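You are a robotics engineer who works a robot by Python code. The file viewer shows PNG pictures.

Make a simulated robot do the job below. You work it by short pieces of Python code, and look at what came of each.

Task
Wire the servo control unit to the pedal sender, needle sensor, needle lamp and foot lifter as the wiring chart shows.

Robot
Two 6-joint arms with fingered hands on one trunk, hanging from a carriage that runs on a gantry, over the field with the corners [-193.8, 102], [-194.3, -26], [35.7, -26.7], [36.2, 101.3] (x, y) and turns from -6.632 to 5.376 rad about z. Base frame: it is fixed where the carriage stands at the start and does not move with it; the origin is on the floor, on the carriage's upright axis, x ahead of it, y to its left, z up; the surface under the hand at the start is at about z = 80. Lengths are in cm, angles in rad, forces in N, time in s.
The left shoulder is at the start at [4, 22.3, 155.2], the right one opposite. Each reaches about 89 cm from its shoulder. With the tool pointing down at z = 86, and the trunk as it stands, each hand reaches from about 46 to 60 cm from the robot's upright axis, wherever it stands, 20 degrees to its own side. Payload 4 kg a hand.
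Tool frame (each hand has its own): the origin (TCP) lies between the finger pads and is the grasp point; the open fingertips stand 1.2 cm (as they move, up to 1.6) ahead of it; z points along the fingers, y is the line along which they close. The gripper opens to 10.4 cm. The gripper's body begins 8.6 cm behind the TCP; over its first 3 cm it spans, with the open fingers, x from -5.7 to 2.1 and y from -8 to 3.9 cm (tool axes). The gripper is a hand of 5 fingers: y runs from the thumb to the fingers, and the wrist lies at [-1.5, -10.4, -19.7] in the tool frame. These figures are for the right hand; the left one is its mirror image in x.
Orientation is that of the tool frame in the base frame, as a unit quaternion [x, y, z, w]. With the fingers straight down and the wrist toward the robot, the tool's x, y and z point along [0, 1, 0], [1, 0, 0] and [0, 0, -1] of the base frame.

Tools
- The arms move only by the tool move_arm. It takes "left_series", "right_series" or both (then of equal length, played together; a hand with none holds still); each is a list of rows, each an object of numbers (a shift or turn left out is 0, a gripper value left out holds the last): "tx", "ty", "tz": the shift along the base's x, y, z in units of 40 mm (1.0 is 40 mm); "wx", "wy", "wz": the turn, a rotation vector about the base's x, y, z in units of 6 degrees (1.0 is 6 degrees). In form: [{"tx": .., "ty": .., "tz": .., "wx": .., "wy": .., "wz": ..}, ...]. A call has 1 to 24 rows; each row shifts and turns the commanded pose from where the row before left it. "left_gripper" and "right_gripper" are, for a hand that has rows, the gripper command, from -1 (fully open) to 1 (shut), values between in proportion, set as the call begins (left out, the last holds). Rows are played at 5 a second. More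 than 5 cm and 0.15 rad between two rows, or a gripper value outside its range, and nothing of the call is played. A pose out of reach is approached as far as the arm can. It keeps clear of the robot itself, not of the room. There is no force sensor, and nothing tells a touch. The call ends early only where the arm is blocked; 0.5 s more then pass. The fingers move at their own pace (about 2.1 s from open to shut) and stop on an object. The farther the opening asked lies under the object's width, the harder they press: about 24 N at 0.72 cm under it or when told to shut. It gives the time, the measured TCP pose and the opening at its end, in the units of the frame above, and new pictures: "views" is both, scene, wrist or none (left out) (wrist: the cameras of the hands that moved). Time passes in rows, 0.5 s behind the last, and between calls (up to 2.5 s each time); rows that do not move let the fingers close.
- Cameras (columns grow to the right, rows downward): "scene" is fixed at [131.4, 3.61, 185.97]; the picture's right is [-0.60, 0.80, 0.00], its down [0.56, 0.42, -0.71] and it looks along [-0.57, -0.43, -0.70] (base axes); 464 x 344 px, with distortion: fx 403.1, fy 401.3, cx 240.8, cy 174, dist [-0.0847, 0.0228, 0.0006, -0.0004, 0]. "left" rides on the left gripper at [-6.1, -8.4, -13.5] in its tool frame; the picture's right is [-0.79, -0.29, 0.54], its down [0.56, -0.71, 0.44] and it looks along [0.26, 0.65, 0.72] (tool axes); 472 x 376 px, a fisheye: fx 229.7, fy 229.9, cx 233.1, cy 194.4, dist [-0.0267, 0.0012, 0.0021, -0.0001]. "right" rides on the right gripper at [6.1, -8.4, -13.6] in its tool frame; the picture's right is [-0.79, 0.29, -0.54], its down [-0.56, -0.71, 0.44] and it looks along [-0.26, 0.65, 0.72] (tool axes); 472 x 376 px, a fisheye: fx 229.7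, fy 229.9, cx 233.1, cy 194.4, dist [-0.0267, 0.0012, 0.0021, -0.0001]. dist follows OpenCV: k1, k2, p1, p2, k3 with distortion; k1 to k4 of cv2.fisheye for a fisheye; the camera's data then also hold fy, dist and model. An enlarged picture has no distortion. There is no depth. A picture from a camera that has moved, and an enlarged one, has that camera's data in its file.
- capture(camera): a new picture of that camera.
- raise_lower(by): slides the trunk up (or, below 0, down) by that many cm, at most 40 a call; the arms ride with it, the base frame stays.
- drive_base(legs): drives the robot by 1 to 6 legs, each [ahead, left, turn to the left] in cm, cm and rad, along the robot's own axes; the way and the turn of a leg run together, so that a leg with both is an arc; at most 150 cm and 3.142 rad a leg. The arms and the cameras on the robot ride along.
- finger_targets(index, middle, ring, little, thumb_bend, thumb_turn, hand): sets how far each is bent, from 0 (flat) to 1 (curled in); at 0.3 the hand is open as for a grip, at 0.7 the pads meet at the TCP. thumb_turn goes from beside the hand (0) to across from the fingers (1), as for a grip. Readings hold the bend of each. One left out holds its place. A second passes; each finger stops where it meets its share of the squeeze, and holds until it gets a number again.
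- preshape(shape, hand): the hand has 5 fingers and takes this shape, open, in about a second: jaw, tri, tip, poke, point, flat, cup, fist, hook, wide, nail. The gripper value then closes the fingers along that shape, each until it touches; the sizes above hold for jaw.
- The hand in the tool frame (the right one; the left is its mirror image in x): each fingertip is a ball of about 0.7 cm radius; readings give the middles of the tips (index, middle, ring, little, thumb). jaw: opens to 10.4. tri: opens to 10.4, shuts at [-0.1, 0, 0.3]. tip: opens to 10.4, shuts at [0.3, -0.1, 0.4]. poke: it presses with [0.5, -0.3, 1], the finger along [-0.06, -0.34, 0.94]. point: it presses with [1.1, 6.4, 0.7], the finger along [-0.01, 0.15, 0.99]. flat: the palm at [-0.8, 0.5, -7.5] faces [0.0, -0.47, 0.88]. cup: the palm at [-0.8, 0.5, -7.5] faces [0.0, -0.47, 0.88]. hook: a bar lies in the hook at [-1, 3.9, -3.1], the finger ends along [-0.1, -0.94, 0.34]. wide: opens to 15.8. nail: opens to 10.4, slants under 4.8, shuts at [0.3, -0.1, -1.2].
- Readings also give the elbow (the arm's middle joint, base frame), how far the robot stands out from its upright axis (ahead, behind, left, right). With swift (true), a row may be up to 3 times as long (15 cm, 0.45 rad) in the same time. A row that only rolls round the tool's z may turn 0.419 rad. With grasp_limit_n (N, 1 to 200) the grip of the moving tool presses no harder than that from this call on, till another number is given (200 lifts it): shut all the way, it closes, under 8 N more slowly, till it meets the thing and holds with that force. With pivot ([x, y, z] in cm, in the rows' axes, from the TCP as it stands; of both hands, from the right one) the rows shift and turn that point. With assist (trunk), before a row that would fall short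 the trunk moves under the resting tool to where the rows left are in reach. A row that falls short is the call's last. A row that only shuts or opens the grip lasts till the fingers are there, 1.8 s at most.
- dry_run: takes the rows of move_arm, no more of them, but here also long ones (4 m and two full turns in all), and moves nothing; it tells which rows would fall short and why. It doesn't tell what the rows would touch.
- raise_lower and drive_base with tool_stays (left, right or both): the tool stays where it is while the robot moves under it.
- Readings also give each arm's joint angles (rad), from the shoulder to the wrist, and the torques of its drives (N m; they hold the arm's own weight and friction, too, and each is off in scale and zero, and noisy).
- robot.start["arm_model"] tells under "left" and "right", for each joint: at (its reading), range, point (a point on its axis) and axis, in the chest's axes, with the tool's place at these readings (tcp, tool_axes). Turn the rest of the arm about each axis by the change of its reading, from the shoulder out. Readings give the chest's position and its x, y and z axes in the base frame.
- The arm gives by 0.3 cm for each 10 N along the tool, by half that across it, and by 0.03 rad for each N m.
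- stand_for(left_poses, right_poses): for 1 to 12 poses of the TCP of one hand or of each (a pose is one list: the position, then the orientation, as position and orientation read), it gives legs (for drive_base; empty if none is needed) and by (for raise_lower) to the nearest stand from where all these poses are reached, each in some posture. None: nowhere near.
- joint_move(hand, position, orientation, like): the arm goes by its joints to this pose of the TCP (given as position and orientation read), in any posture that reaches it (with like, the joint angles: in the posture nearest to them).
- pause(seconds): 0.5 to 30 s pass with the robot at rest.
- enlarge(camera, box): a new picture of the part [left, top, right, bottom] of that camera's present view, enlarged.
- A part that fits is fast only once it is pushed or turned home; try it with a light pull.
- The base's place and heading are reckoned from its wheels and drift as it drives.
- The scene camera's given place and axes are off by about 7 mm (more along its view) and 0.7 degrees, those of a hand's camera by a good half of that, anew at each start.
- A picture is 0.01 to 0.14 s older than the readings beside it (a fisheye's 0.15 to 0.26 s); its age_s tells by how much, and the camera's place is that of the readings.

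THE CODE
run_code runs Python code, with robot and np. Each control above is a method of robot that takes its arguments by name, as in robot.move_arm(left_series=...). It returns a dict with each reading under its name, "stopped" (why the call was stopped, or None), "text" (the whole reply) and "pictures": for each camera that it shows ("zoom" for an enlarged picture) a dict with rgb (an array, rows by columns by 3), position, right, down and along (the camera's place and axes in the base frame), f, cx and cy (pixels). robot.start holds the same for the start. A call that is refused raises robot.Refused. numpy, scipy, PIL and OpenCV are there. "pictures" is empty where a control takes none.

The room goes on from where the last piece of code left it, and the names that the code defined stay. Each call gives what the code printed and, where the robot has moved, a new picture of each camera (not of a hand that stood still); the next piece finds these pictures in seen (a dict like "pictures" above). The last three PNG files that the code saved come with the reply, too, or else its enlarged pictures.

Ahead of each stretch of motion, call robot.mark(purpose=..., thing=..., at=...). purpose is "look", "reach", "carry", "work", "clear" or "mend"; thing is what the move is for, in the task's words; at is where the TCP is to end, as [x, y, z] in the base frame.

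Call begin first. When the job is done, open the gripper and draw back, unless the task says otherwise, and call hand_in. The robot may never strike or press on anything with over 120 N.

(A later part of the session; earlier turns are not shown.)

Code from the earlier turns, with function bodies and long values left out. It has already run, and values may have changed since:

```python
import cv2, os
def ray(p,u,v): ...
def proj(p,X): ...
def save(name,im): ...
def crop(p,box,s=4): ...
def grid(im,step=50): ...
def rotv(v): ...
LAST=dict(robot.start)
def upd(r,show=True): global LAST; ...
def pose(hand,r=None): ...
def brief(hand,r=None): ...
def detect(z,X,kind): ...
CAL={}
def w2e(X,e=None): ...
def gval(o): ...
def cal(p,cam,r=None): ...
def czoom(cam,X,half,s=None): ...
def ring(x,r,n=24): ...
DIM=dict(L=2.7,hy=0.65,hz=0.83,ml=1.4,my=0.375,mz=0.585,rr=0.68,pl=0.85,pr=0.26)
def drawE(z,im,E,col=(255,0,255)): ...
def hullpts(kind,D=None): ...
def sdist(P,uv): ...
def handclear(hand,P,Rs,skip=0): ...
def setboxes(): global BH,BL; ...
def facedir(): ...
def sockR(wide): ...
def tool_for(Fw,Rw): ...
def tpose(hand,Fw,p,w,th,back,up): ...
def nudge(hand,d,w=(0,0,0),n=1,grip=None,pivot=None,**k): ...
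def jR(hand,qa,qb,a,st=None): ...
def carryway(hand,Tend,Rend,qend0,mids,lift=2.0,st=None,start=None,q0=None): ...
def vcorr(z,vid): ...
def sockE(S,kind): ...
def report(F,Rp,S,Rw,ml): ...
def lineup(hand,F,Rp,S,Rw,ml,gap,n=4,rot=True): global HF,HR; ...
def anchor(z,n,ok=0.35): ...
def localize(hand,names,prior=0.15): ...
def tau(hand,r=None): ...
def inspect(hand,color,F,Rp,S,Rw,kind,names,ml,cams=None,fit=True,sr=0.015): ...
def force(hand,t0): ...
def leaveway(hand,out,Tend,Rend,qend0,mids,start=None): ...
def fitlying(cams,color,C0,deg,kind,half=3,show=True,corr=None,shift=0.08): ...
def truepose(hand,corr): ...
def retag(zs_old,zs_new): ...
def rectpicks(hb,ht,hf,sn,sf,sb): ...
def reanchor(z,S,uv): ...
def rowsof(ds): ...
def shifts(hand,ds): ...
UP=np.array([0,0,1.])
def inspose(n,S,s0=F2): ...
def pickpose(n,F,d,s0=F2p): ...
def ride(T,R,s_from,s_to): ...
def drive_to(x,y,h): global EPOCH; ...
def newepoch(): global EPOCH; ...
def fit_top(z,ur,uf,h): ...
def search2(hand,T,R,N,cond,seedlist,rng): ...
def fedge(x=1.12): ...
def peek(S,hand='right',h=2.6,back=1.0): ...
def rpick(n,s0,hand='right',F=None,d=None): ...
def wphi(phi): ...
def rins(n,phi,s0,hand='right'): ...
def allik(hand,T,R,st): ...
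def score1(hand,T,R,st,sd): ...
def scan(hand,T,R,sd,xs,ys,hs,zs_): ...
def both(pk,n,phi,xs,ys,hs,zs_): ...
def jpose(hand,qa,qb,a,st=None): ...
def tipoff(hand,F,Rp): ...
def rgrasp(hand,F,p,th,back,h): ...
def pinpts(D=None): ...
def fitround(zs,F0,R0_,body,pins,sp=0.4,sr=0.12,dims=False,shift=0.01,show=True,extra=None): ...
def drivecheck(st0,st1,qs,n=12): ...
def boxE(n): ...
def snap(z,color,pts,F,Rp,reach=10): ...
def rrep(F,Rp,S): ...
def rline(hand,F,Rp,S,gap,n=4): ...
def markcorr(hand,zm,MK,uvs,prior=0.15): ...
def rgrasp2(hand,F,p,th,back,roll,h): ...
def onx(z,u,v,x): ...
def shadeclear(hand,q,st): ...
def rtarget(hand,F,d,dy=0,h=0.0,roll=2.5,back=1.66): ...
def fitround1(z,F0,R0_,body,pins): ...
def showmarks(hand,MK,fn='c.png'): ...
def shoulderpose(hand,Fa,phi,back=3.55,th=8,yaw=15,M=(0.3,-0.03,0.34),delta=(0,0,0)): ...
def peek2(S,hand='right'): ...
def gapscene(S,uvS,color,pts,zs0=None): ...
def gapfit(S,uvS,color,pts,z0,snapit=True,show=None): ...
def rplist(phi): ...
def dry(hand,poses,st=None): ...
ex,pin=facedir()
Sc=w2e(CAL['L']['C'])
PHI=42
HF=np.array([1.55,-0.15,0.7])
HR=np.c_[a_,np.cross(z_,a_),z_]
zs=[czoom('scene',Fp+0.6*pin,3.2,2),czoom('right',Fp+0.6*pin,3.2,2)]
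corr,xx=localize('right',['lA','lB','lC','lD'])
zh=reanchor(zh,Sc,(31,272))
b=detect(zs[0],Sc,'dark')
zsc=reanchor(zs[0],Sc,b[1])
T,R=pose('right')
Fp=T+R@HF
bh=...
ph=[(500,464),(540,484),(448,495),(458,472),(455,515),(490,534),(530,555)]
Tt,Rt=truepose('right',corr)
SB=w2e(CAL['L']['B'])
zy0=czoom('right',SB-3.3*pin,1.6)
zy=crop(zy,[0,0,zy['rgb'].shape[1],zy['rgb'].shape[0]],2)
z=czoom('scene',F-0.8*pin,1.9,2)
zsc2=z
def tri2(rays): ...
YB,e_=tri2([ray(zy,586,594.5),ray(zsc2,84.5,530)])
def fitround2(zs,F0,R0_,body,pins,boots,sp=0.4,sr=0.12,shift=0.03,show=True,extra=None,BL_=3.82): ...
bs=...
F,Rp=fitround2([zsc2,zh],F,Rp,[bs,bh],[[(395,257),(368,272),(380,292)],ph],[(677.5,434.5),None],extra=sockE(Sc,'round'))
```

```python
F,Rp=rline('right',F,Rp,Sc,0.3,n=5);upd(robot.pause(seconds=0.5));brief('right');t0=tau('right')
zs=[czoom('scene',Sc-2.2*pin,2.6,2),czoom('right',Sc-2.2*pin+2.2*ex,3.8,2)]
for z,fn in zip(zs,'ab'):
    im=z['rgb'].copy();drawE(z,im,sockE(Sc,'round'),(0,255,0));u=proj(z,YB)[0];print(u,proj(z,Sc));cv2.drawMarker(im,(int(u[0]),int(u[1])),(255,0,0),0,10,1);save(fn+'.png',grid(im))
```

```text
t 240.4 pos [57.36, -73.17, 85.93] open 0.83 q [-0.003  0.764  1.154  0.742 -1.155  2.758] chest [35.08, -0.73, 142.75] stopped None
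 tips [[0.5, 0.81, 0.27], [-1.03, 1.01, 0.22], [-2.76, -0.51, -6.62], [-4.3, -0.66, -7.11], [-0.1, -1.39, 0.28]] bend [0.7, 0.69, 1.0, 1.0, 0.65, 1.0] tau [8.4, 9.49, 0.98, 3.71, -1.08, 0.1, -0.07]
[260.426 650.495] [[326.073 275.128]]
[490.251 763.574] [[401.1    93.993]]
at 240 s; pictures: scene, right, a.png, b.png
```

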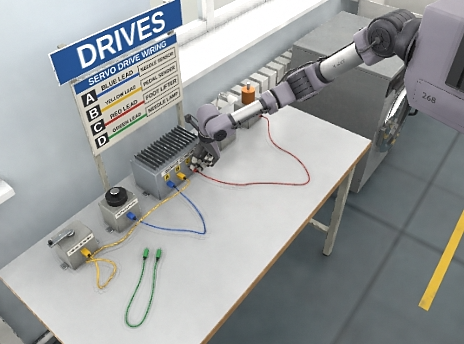

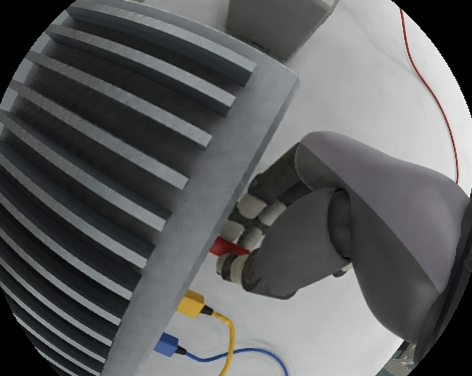

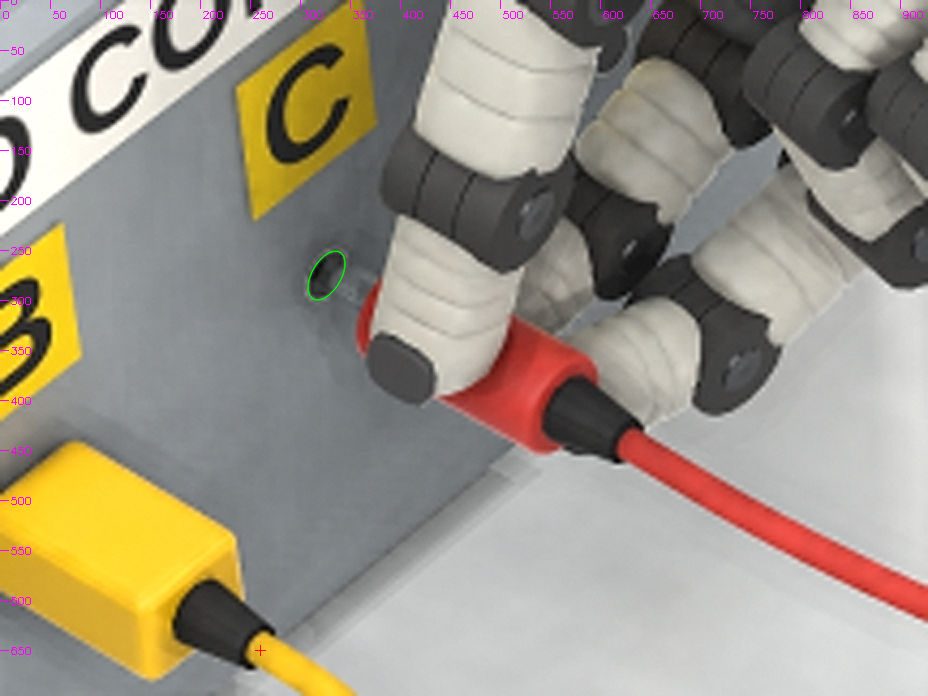

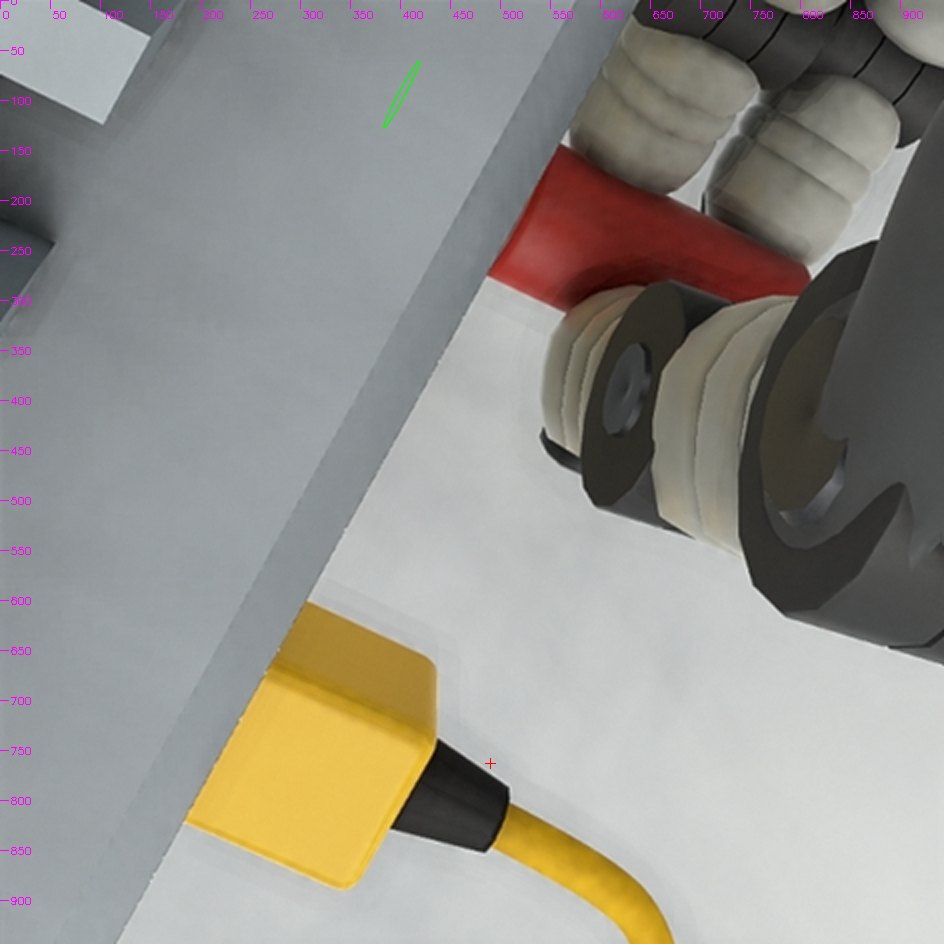

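```python
zh=corr(zs[1]);print(proj(zh,YB));zh=reanchor(zh,YB,(497.5,820));zsc=dict(zs[0]);zsc['position']=zsc2['position']
bs=snap(zsc,'red',[(358,330),(364,302),(376,286),(460,407),(500,430),(535,450),(525,321),(565,343),(588,356)],F,Rp,reach=7)
bh=snap(zh,'red',[(568,149),(685,204),(740,232),(795,260),(500,280),(530,294),(556,307)],F,Rp,reach=8)
F,Rp=fitround2([zsc,zh],F,Rp,[bs,bh],[[],[]],[(630.5,445),None],extra=sockE(Sc,'round'),BL_=3.85,sp=0.12,sr=0.03,shift=0.02)
rrep(F,Rp,Sc)
```

```text
[[489.753 813.729]]
F [ 57.58  -74.873  85.478] axis [ 0.002 -1.     0.013] sd [0.02 0.03 0.04] [0.7 0.6] res [ 0  0  0  0  0  0  0  1  0  0 -1  0  0  0  0  0  0  0] boot 3.87 shift [-0. -0.  0. -0.]
tip-socket (ex,in,up) [-0.   -0.16  0.06] axis deg (ex,up) [0.5 0.7]
at 240 s; pictures: f0.png, f1.png
```

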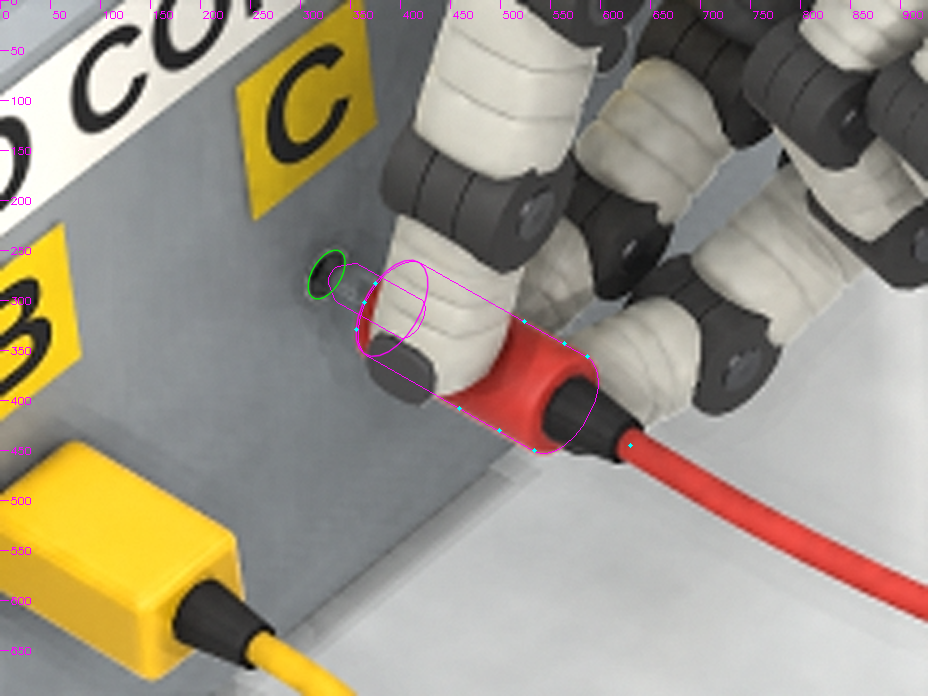

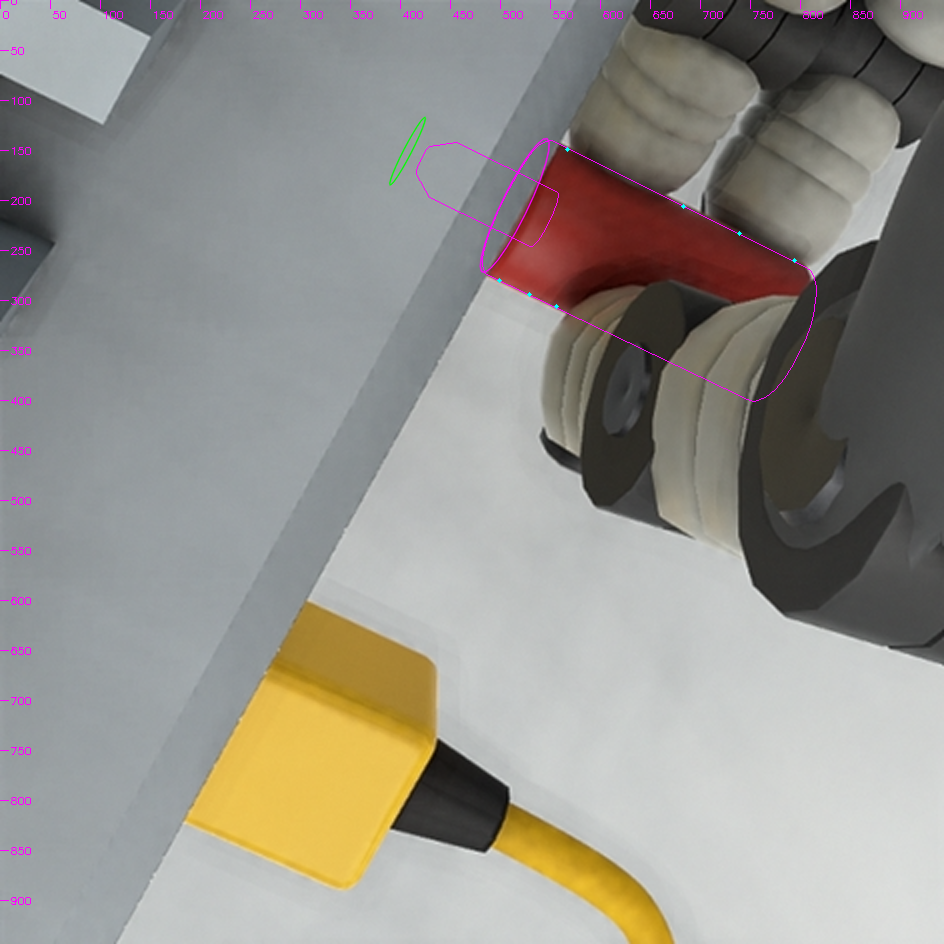

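```python
robot.mark(purpose='work',thing='second red plug into socket C',at=(pose('right')[0]+1.1*pin).round(1).tolist())
shifts('right',[0.25*pin-0.03*UP,0.22*pin+0.04*UP+0.02*ex,0.22*pin+0.1*UP+0.03*ex,0*pin,0*pin])
brief('right');force('right',t0)
def look2(S,Y=None,hand='right',c=None):
    zs=[czoom('scene',S-2.2*pin,2.6,2),czoom(hand,S-2.2*pin+(2.2*ex if c is None else c),3.8,2)]
    for z,fn in zip(zs,'ab'):
        im=z['rgb'].copy();drawE(z,im,sockE(S,'round'),(0,255,0));save(fn+'.png',grid(im))
    return zs
zs=look2(Sc)
```

```text
t 241.5 pos [57.25, -73.76, 85.81] open 0.84 q [ 0.017  0.766  1.122  0.747 -1.155  2.735] chest [34.84, -0.63, 142.82] stopped None
 tips [[0.5, 0.81, 0.27], [-1.03, 1.01, 0.22], [-2.76, -0.51, -6.62], [-4.3, -0.66, -7.11], [-0.2, -1.4, 0.31]] bend [0.7, 0.69, 1.0, 1.0, 0.65, 1.0] tau [10.11, 11.15, 0.84, 3.79, -1.64, 0.85, 0.03]
force by the hand (ex,in,up) N [ 2.7  4.9 -1.5]
at 242 s; pictures: scene, right, a.png, b.png
```

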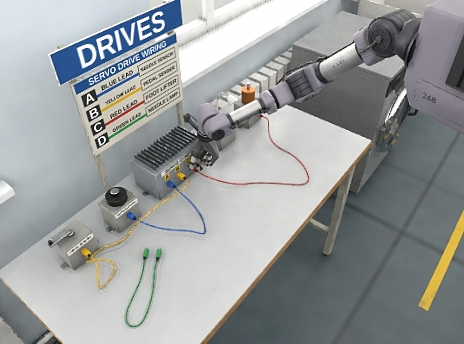

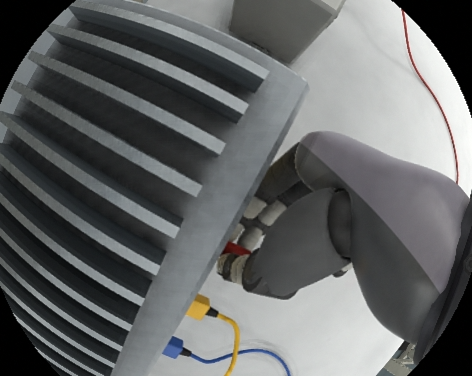

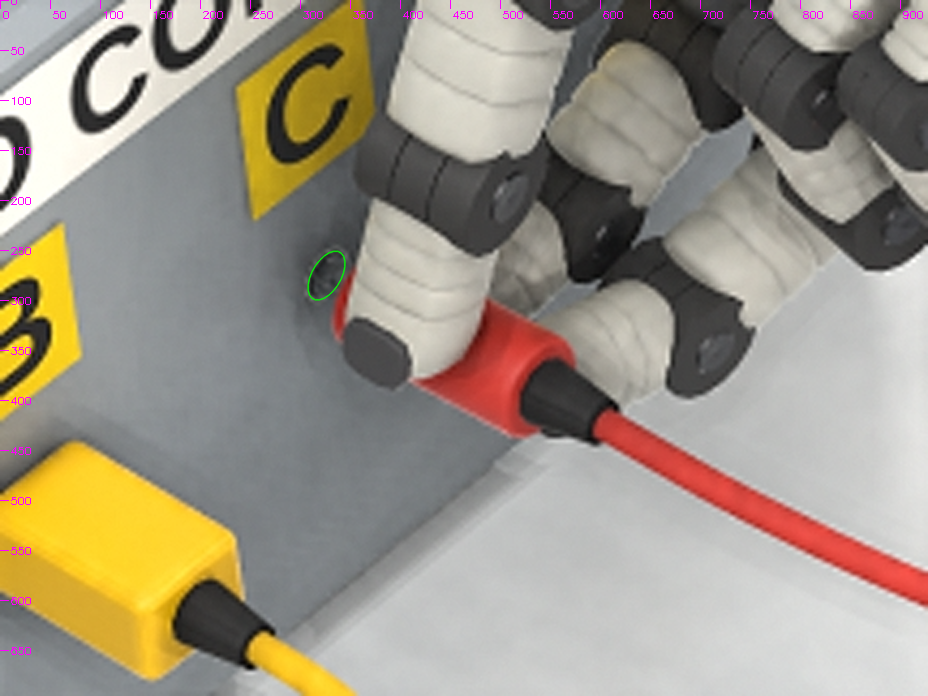

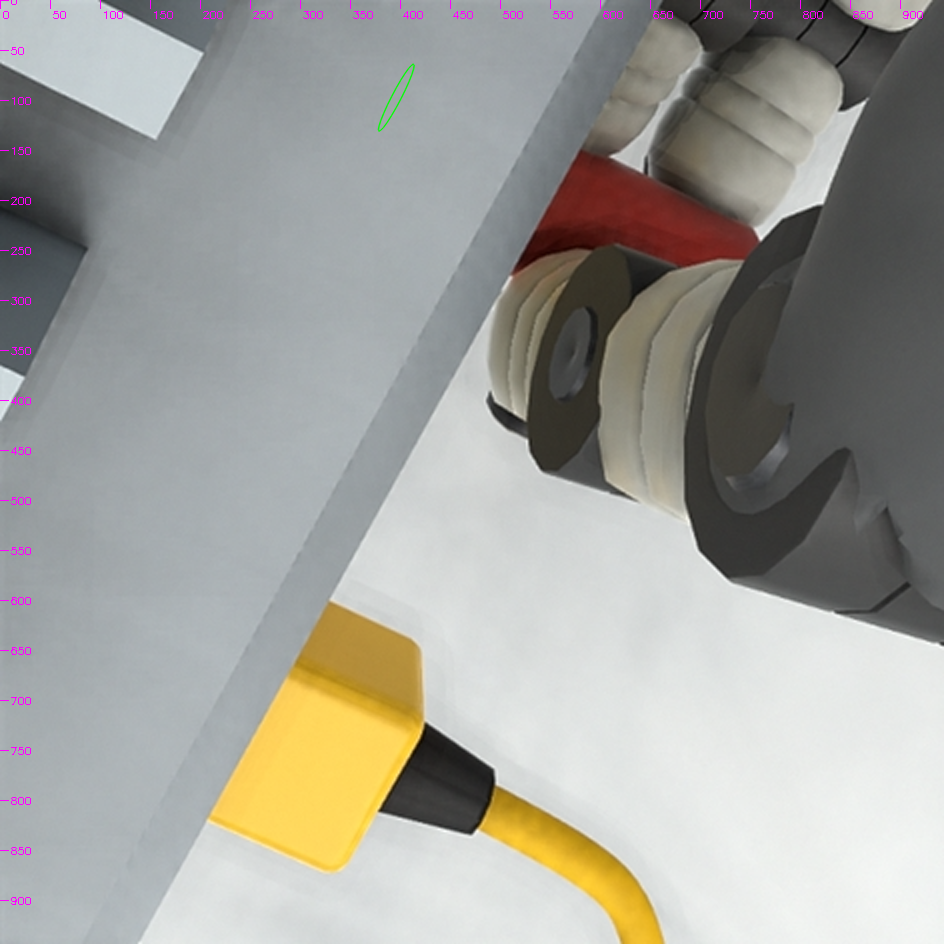

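```python
d=1.0*pin+0.42*UP+0.14*ex
upd(robot.move_arm(right_series=rowsof([0*d,d/3,d/3,d/3,0*d]),right_gripper=1.0,grasp_limit_n=24))
brief('right');force('right',t0)
zs=look2(Sc)
```

```text
t 242.7 pos [57.23, -74.16, 85.98] open 0.65 q [ 0.038  0.773  1.094  0.764 -1.161  2.71 ] chest [34.91, -0.59, 142.8] stopped None
 tips [[0.5, 0.81, 0.27], [-0.95, 0.86, 0.3], [-2.76, -0.51, -6.62], [-4.3, -0.66, -7.11], [-0.24, -1.27, 0.31]] bend [0.7, 0.69, 1.0, 1.0, 0.66, 1.0] tau [13.15, 14.18, 0.83, 4.05, -2.75, 2.74, 0.21]
force by the hand (ex,in,up) N [ 8.5 15.2 -5.8]
at 243 s; pictures: scene, right, a.png, b.png
```

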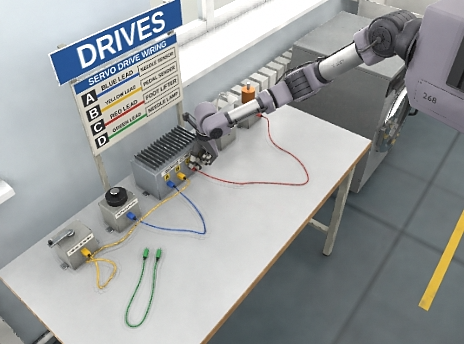

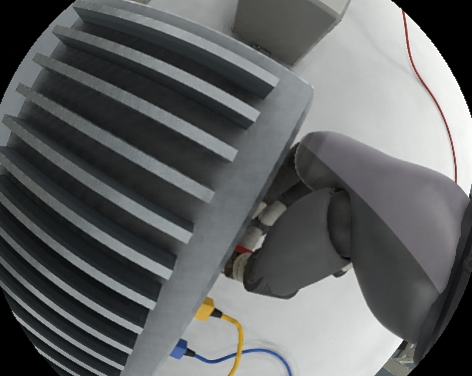

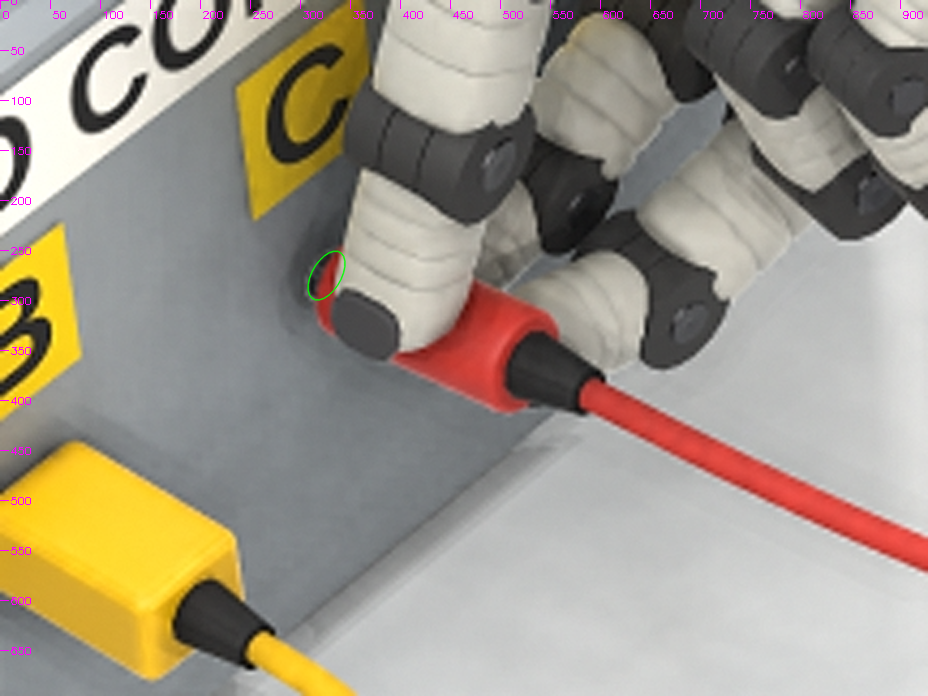

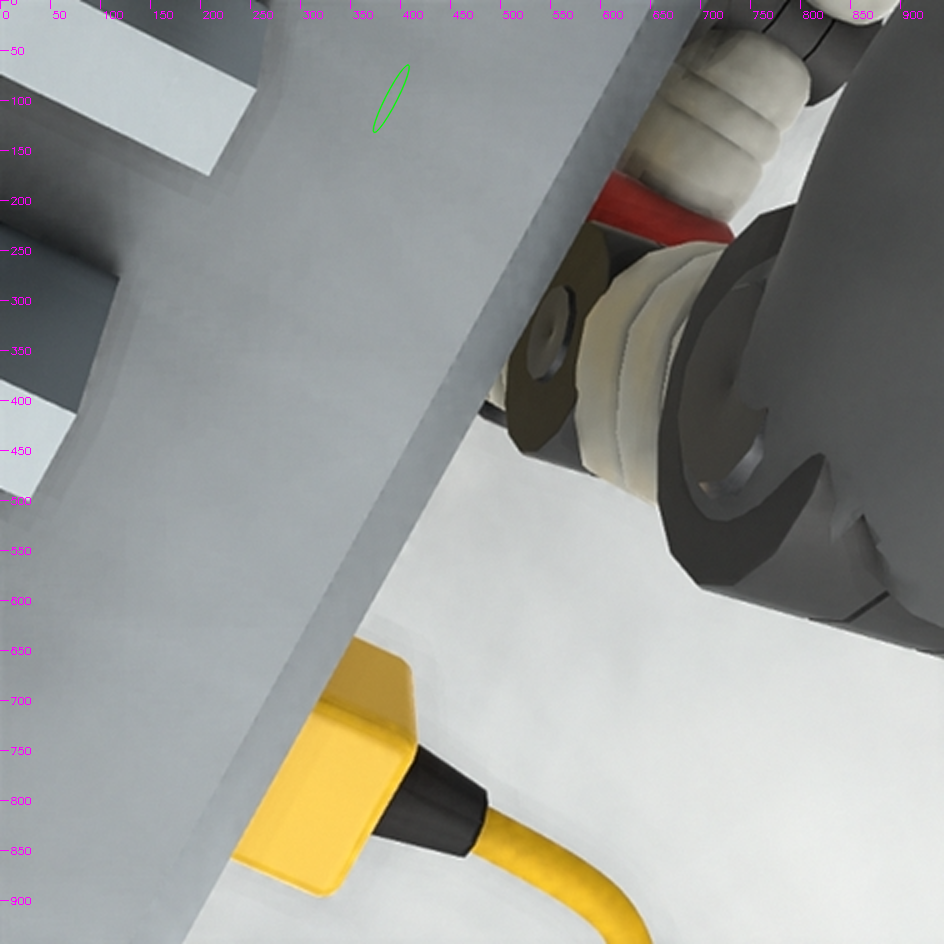

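```python
def anch(zs,uv):
    zh=corr(zs[1]);zh=reanchor(zh,YB,uv);zsc=dict(zs[0]);zsc['position']=zsc2['position'];return zsc,zh
def holefit(zs,S,body,boots,F0,R0_,BL_=3.86,show=True,pins=None):
    """plug with its pin in the hole: depth, two tilts, small side play"""
    ppc=[z['f']/((F0-z['position'])@z['along']) for z in zs];H=hullpts('round');Rs_=sockR(UP)
    def un(x):
        Rp=Rs_@rotv([0,x[1],x[2]]);return S+0.2*pin-Rp[:,0]*(0.2+x[0])+x[3]*ex+x[4]*UP,Rp
    def res(x):
        F,Rp=un(x);o=[]
        for j,z in enumerate(zs):
            sg=max(0.012,2.0/ppc[j]);sh=x[6+2*j:8+2*j]*ppc[j]
            if len(body[j]):o.append((sdist(np.array(body[j],float),proj(z,H@Rp.T+F)+sh)-0.5)/ppc[j]/sg)
            if boots[j] is not None:o.append((proj(z,F-Rp[:,0]*(BL_+x[5]))[0]+sh-boots[j])/ppc[j]/sg)
        return np.concatenate(o+[x[1:3]/0.15,x[3:5]/0.05,x[5:6]/0.03,x[6:]/0.02])
    x=np.zeros(6+2*len(zs));x[0]=(S-F0)@pin
    for it in range(12):
        r0=res(x);J=np.array([(res(x+2e-3*e)-res(x-2e-3*e))/4e-3 for e in np.eye(len(x))]).T;x=x-np.linalg.solve(J.T@J,J.T@r0)
    F,Rp=un(x);sd=np.sqrt(np.diag(np.linalg.inv(J.T@J)));B=np.c_[ex,pin,UP]
    print('gap %.2f+-%.2f'%(x[0],sd[0]),'front',((F-S)@B).round(2),'mid',((F-1.5*Rp[:,0]-S)@B).round(2),'axis deg (ex,up)',np.degrees(np.arcsin((Rp[:,0]@B)[[0,2]])).round(1),'sd',np.degrees(sd[1:3]).round(1),'res',res(x).round(0).astype(int))
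    if show:
        for j,z in enumerate(zs):
            im=z['rgb'].copy();cv2.polylines(im,[cv2.convexHull(np.round(proj(z,H@Rp.T+F)).astype(np.int32))],True,(255,0,255),1)
            for p in list(body[j])+([boots[j]] if boots[j] is not None else []):cv2.circle(im,(int(p[0]),int(p[1])),2,(0,255,255),-1)
            save('f%d.png'%j,grid(im))
    return F,Rp
zsc,zh=anch(zs,(476.5,823));F0=Sc-0.45*pin
bs=snap(zsc,'red',[(317,303),(322,276),(335,254),(410,368),(450,388),(490,406),(485,284),(520,301),(545,313)],F0,Rp,reach=7)
bh=snap(zh,'red',[(622,174),(665,198),(720,226)],F0,Rp,reach=8)
F,Rp=holefit([zsc,zh],Sc,[bs,bh],[(593,395),None],F0,Rp)
```

```text
gap 0.35+-0.03 front [-0.04 -0.35  0.05] mid [-0.1  -1.85  0.13] axis deg (ex,up) [ 2.5 -3.2] sd [0.8 0.6] res [ 0  0  0  0  0  0  0  0  0  0  0  1 -1  0  0  0  0  0  0  0  0  0  0]
at 243 s; pictures: f0.png, f1.png
```

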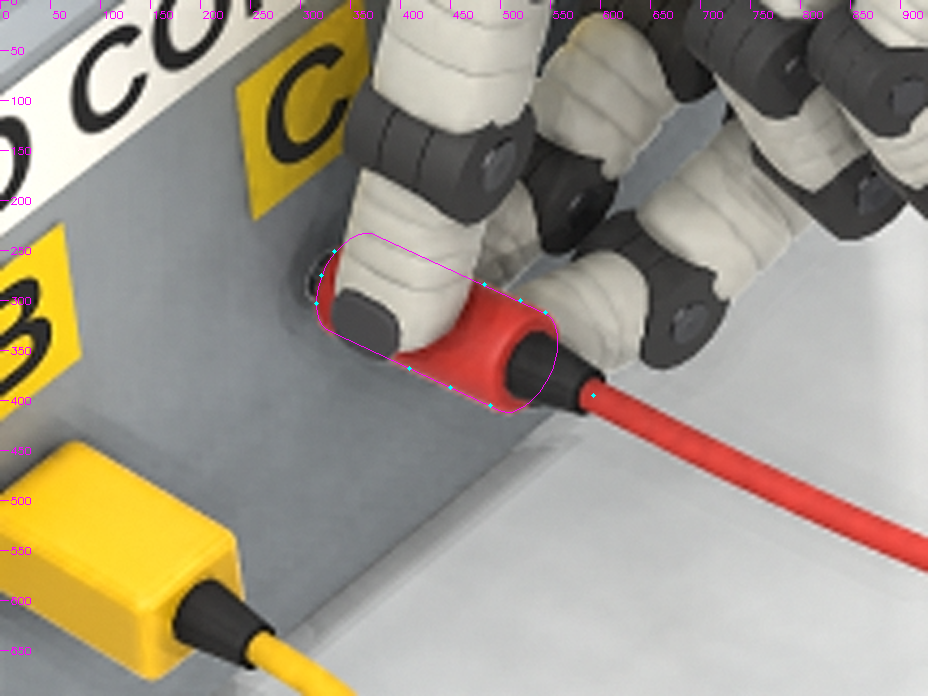

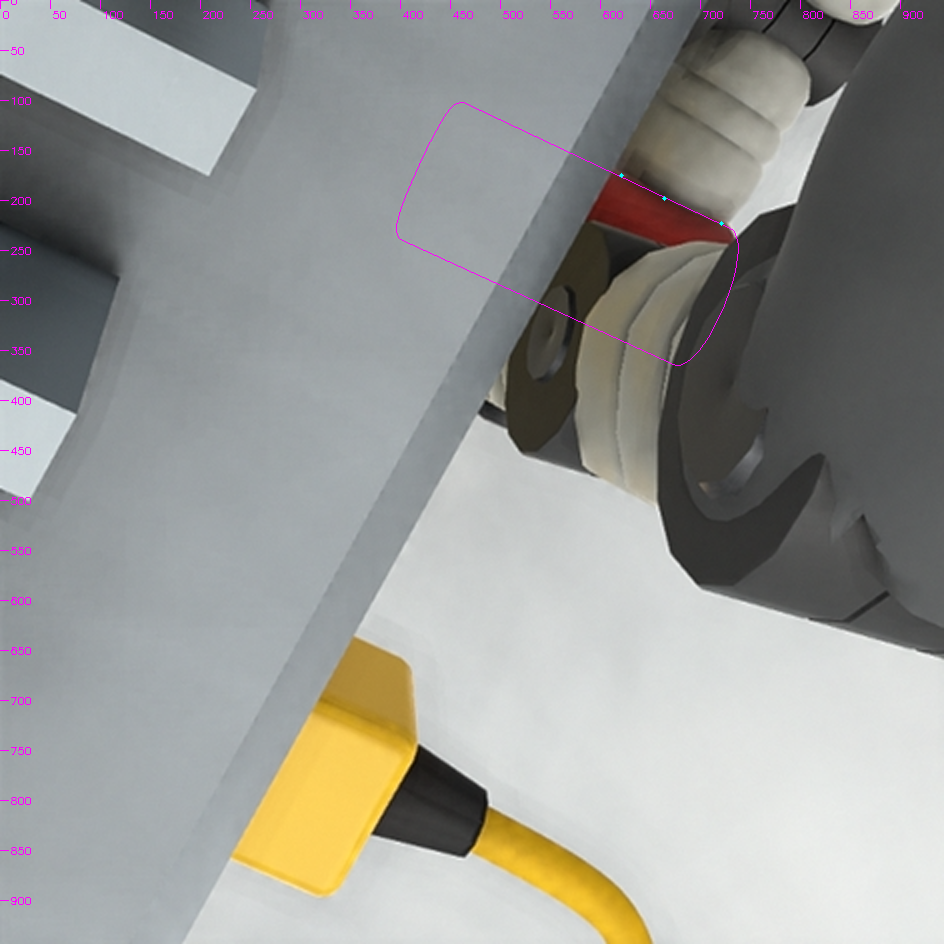

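```python
w=wphi(PHI);s_=np.cross(w,pin);B=np.c_[pin,s_,w]
robot.mark(purpose='reach',thing='second red plug (grip farther back to press it home)',at=(pose('right')[0]-0.4*pin).round(1).tolist())
d=-0.85*pin-0.38*UP-0.1*ex
shifts('right',[d/2,d/2])
d=-0.49*pin-0.07*UP+0.09*ex;wv=s_*np.radians(3)
rows=[{}]+[dict(tx=d[0]/8,ty=d[1]/8,tz=d[2]/8,wx=float(np.degrees(wv[0]))/12,wy=float(np.degrees(wv[1]))/12,wz=float(np.degrees(wv[2]))/12)]*2+[{},{}]
upd(robot.move_arm(right_series=[{k:float(v) for k,v in r.items()} for r in rows],right_gripper=gval(1.9)))
brief('right');force('right',t0)
zs=look2(Sc)
```

```text
t 245.5 pos [57.6, -73.65, 85.88] open 2.11 q [-0.01   0.752  1.168  0.688 -1.138  2.817] chest [34.94, -0.67, 142.91] stopped None
 tips [[0.7, 1.58, 0.42], [-1.02, 1.7, 0.41], [-2.56, -0.71, -5.55], [-4.17, -1.03, -6.17], [-0.03, -1.82, 0.24]] bend [0.63, 0.63, 0.95, 0.96, 0.62, 1.0] tau [8.08, 9.59, 0.78, 3.85, -0.96, 0.19, -0.04]
force by the hand (ex,in,up) N [-0.7 -0.8  0.9]
at 246 s; pictures: scene, right, a.png, b.png
```

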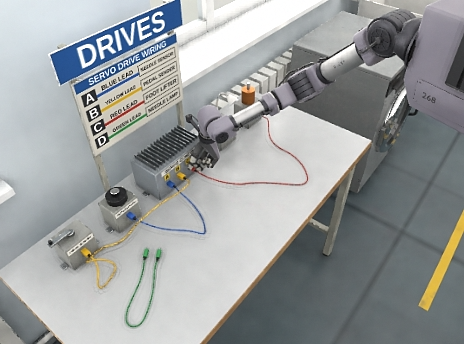

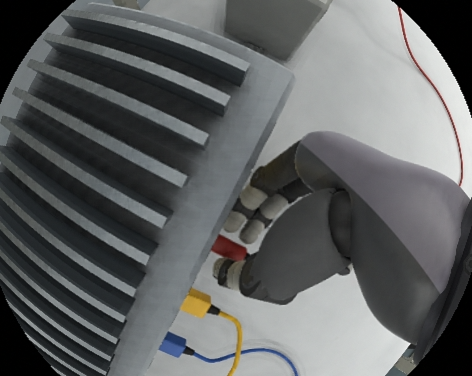

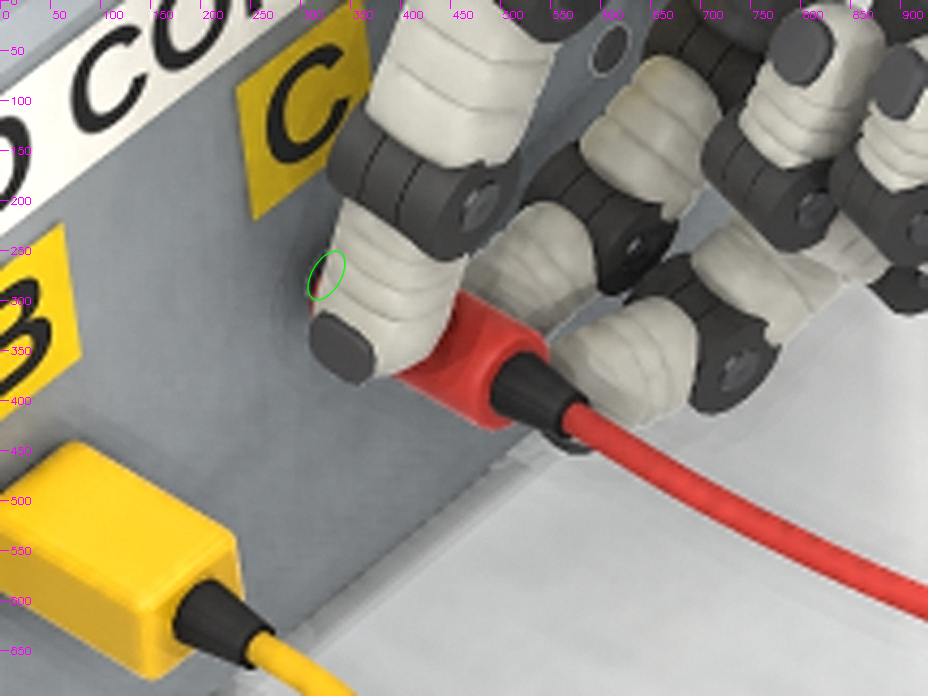

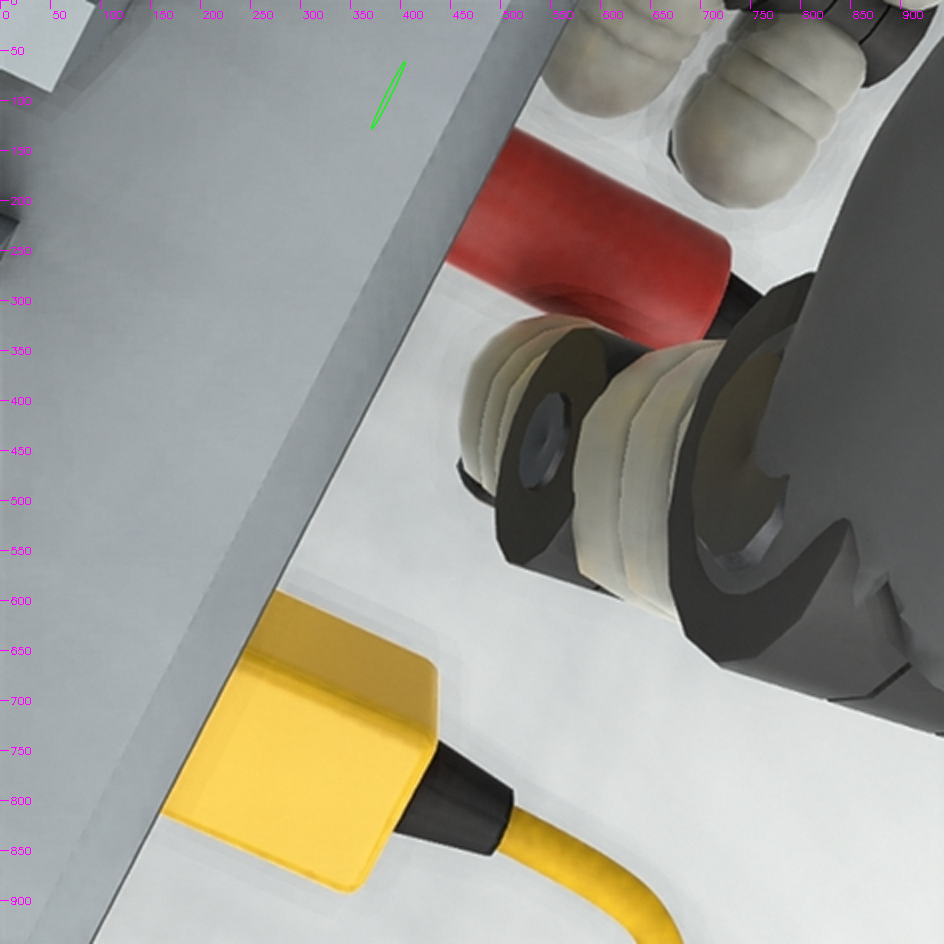

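```python
zsc,zh=anch(zs,(501.5,822.5));F0=Sc-0.35*pin
bs=snap(zsc,'red',[(410,382),(450,406),(485,426),(475,298),(505,315),(535,332)],F0,Rp,reach=7)
bh=snap(zh,'red',[(525,134),(600,174),(660,205),(712,231),(455,266),(500,291),(535,309),(730,260)],F0,Rp,reach=8)
F,Rp=holefit([zsc,zh],Sc,[bs,bh],[(575,416),None],F0,Rp)
def handfrom(hand,z):
    """true tool pose from a corrected hand picture"""
    T,R=pose(hand);c=cal(robot.capture(camera=hand)['pictures'][hand],hand);return z['position']-(c['position']-T),R
Tt,Rt=handfrom('right',zh);print('true-read',Tt-pose('right')[0])
print('in hand front',Rt.T@(F-Tt),'mid',Rt.T@(F-1.7*Rp[:,0]-Tt),'axis',Rt.T@Rp[:,0])
print(((Tt+np.array(LAST['right_fingertips'])@Rt.T-Sc)@B).round(2)[[0,1,4]],((F-1.7*Rp[:,0]-Sc)@B).round(2))
```

```text
gap 0.33+-0.03 front [ 0.01 -0.33  0.  ] mid [ 0.04 -1.83  0.05] axis deg (ex,up) [-1.3 -1.7] sd [0.8 0.5] res [ 0  0  0  0  0  0  0  0  0 -1  0  0  0  0  0  0  0  0  0  0  0  0  0  0  0]
true-read [-0.399 -0.231 -0.096]
in hand front [ 1.596 -0.093  0.859] mid [-0.068 -0.137  0.512] axis [0.979 0.026 0.204]
[[-1.32  1.65 -0.27]
 [-3.01  1.75  0.06]
 [-2.03 -1.76 -0.27]] [-2.03 -0.07 -0.01]
at 246 s; pictures: f0.png, f1.png
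```

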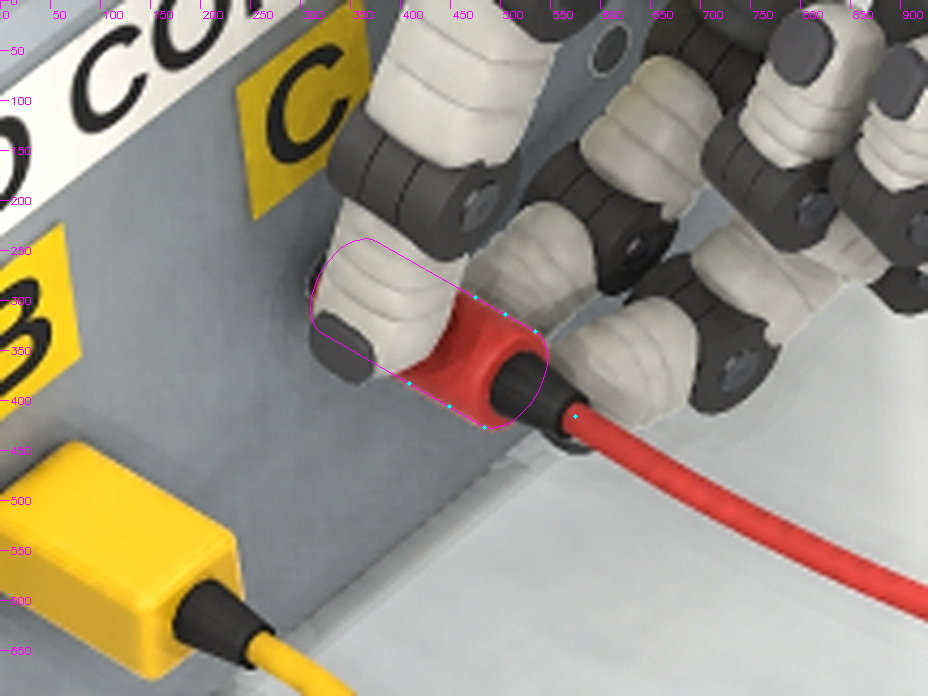

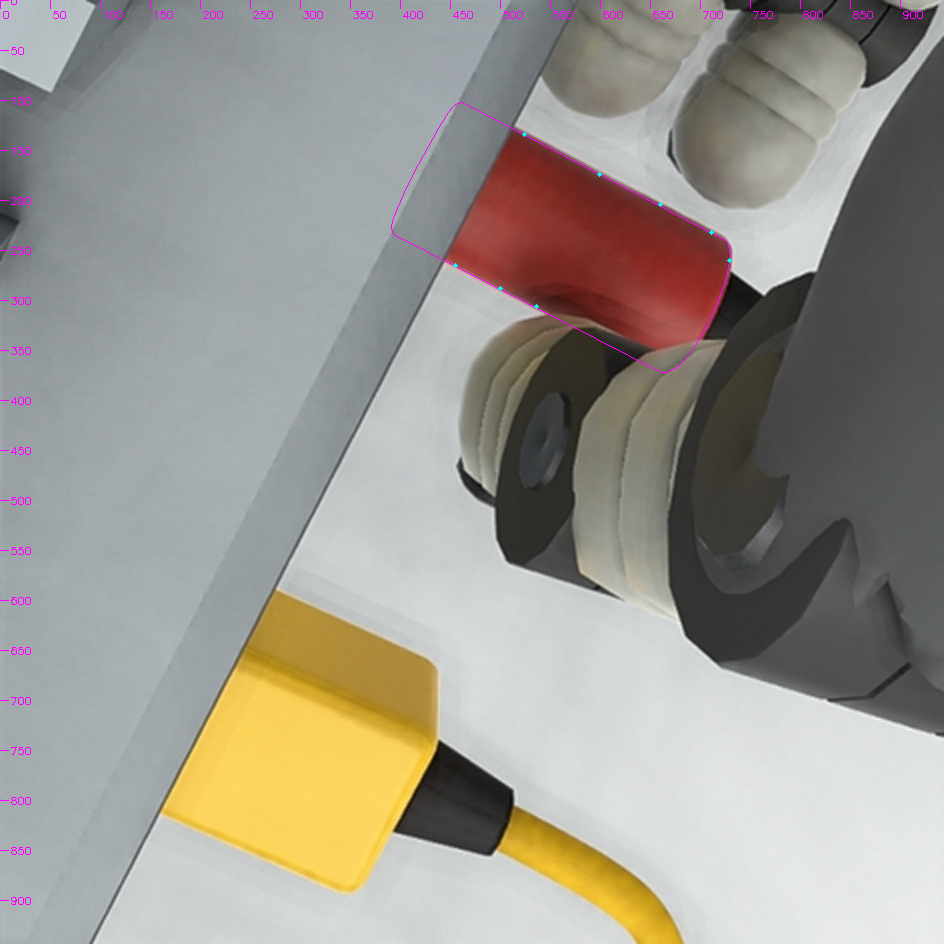

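```python
robot.mark(purpose='work',thing='second red plug into socket C (press home)',at=(pose('right')[0]+0.45*pin).round(1).tolist())
shifts('right',[0.08*pin+0.15*w])
upd(robot.move_arm(right_series=[{}],right_gripper=1.0,grasp_limit_n=24))
force('right',t0)
d=1.45*pin+0.48*UP+0.33*ex
shifts('right',[d/4]*4+[0*d,0*d])
brief('right');force('right',t0)
zs=look2(Sc)
```

```text
force by the hand (ex,in,up) N [ 2.   1.5 -1.4]
t 248.4 pos [57.6, -74.24, 85.81] open 0.72 q [ 0.04   0.752  1.103  0.7   -1.145  2.77 ] chest [34.75, -0.48, 142.8] stopped None
 tips [[0.62, 0.86, 0.33], [-0.94, 0.95, 0.45], [-2.69, -0.48, -6.5], [-4.32, -0.75, -7.1], [-0.21, -1.17, 0.23]] bend [0.69, 0.68, 1.0, 1.0, 0.65, 1.0] tau [14.41, 14.36, 1.03, 4.59, -3.17, 3.6, 0.24]
force by the hand (ex,in,up) N [12.1 18.9 -8.8]
at 248 s; pictures: scene, right, a.png, b.png
```

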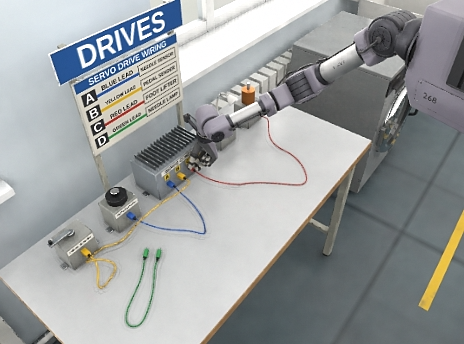

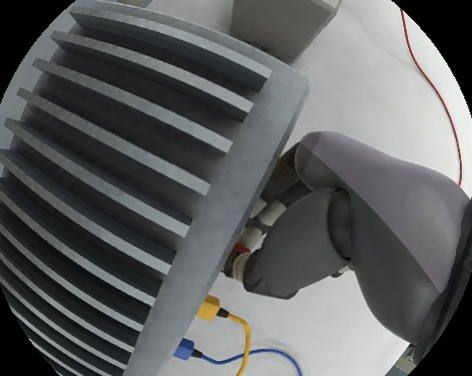

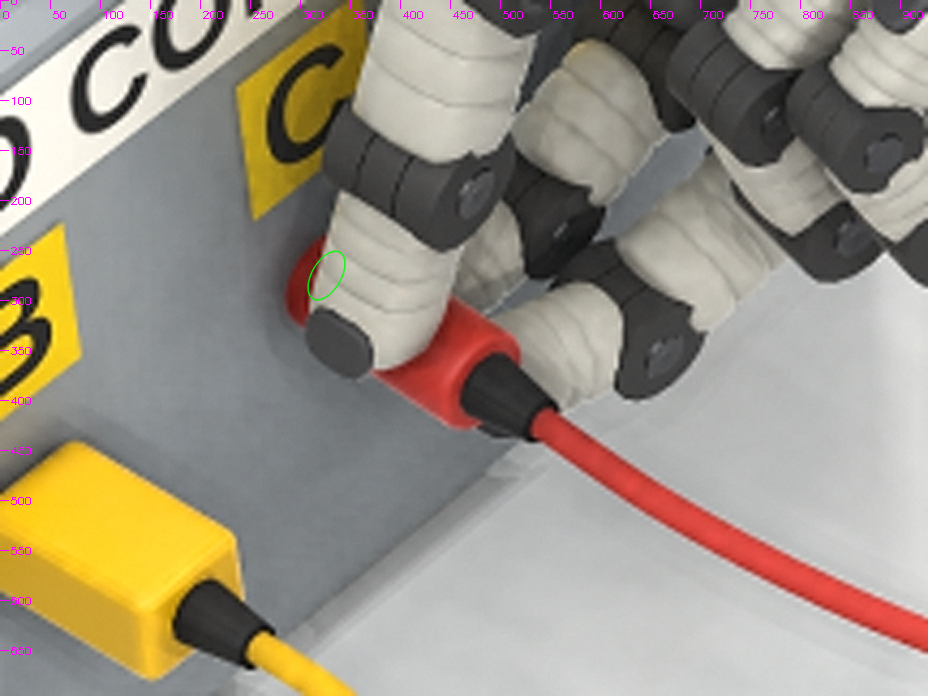

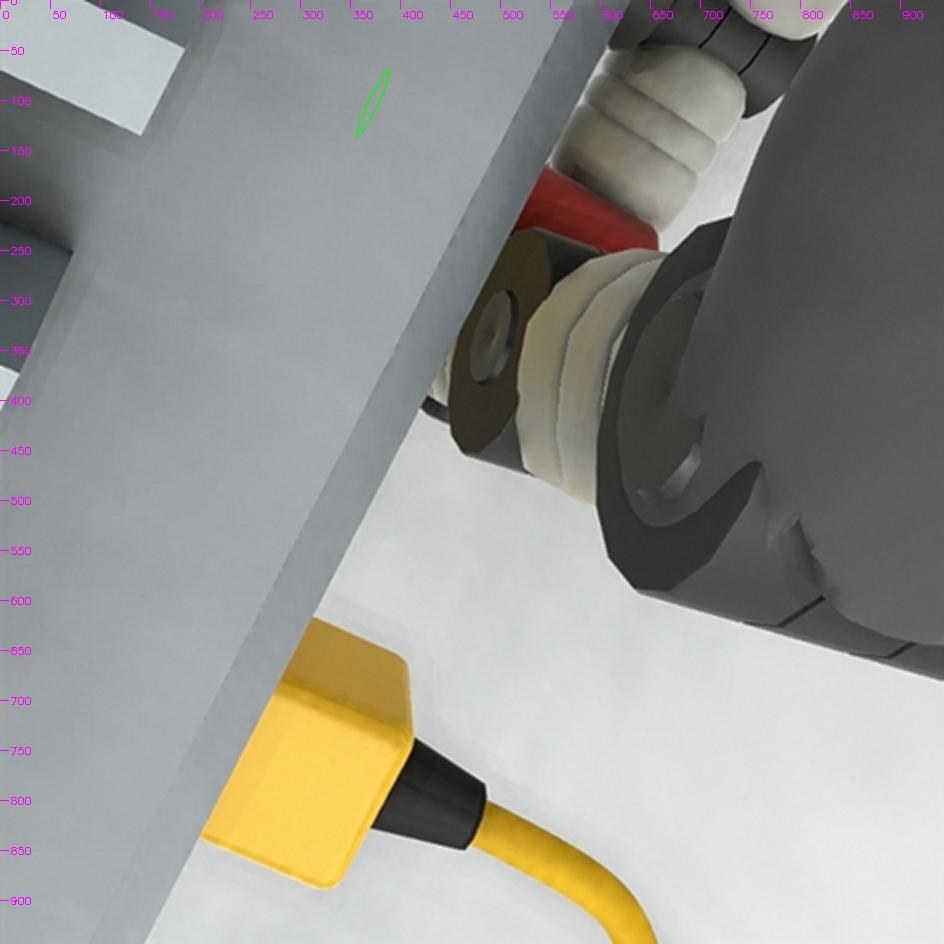

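```python
zsc,zh=anch(zs,(476.5,817.5));F0=Sc-0.03*pin
bs=snap(zsc,'red',[(287,298),(294,266),(315,241),(298,320),(390,384),(420,403),(450,423),(460,303),(490,321),(510,335)],F0,Rp,reach=7)
bh=snap(zh,'red',[(552,170),(600,197),(640,219),(659,243)],F0,Rp,reach=8)
F,Rp=holefit([zsc,zh],Sc,[bs,bh],[(544,422.5),None],F0,Rp)
```

```text
gap -0.07+-0.02 front [ 0.01  0.07 -0.03] mid [ 0.11 -1.42 -0.06] axis deg (ex,up) [-3.6  1. ] sd [0.8 0.6] res [ 0  0  0  0  0  0  0  0  0  0  0  0  0  0  0  0  0  0  0 -1  0  0  0 -1  0]
at 248 s; pictures: f0.png, f1.png
```

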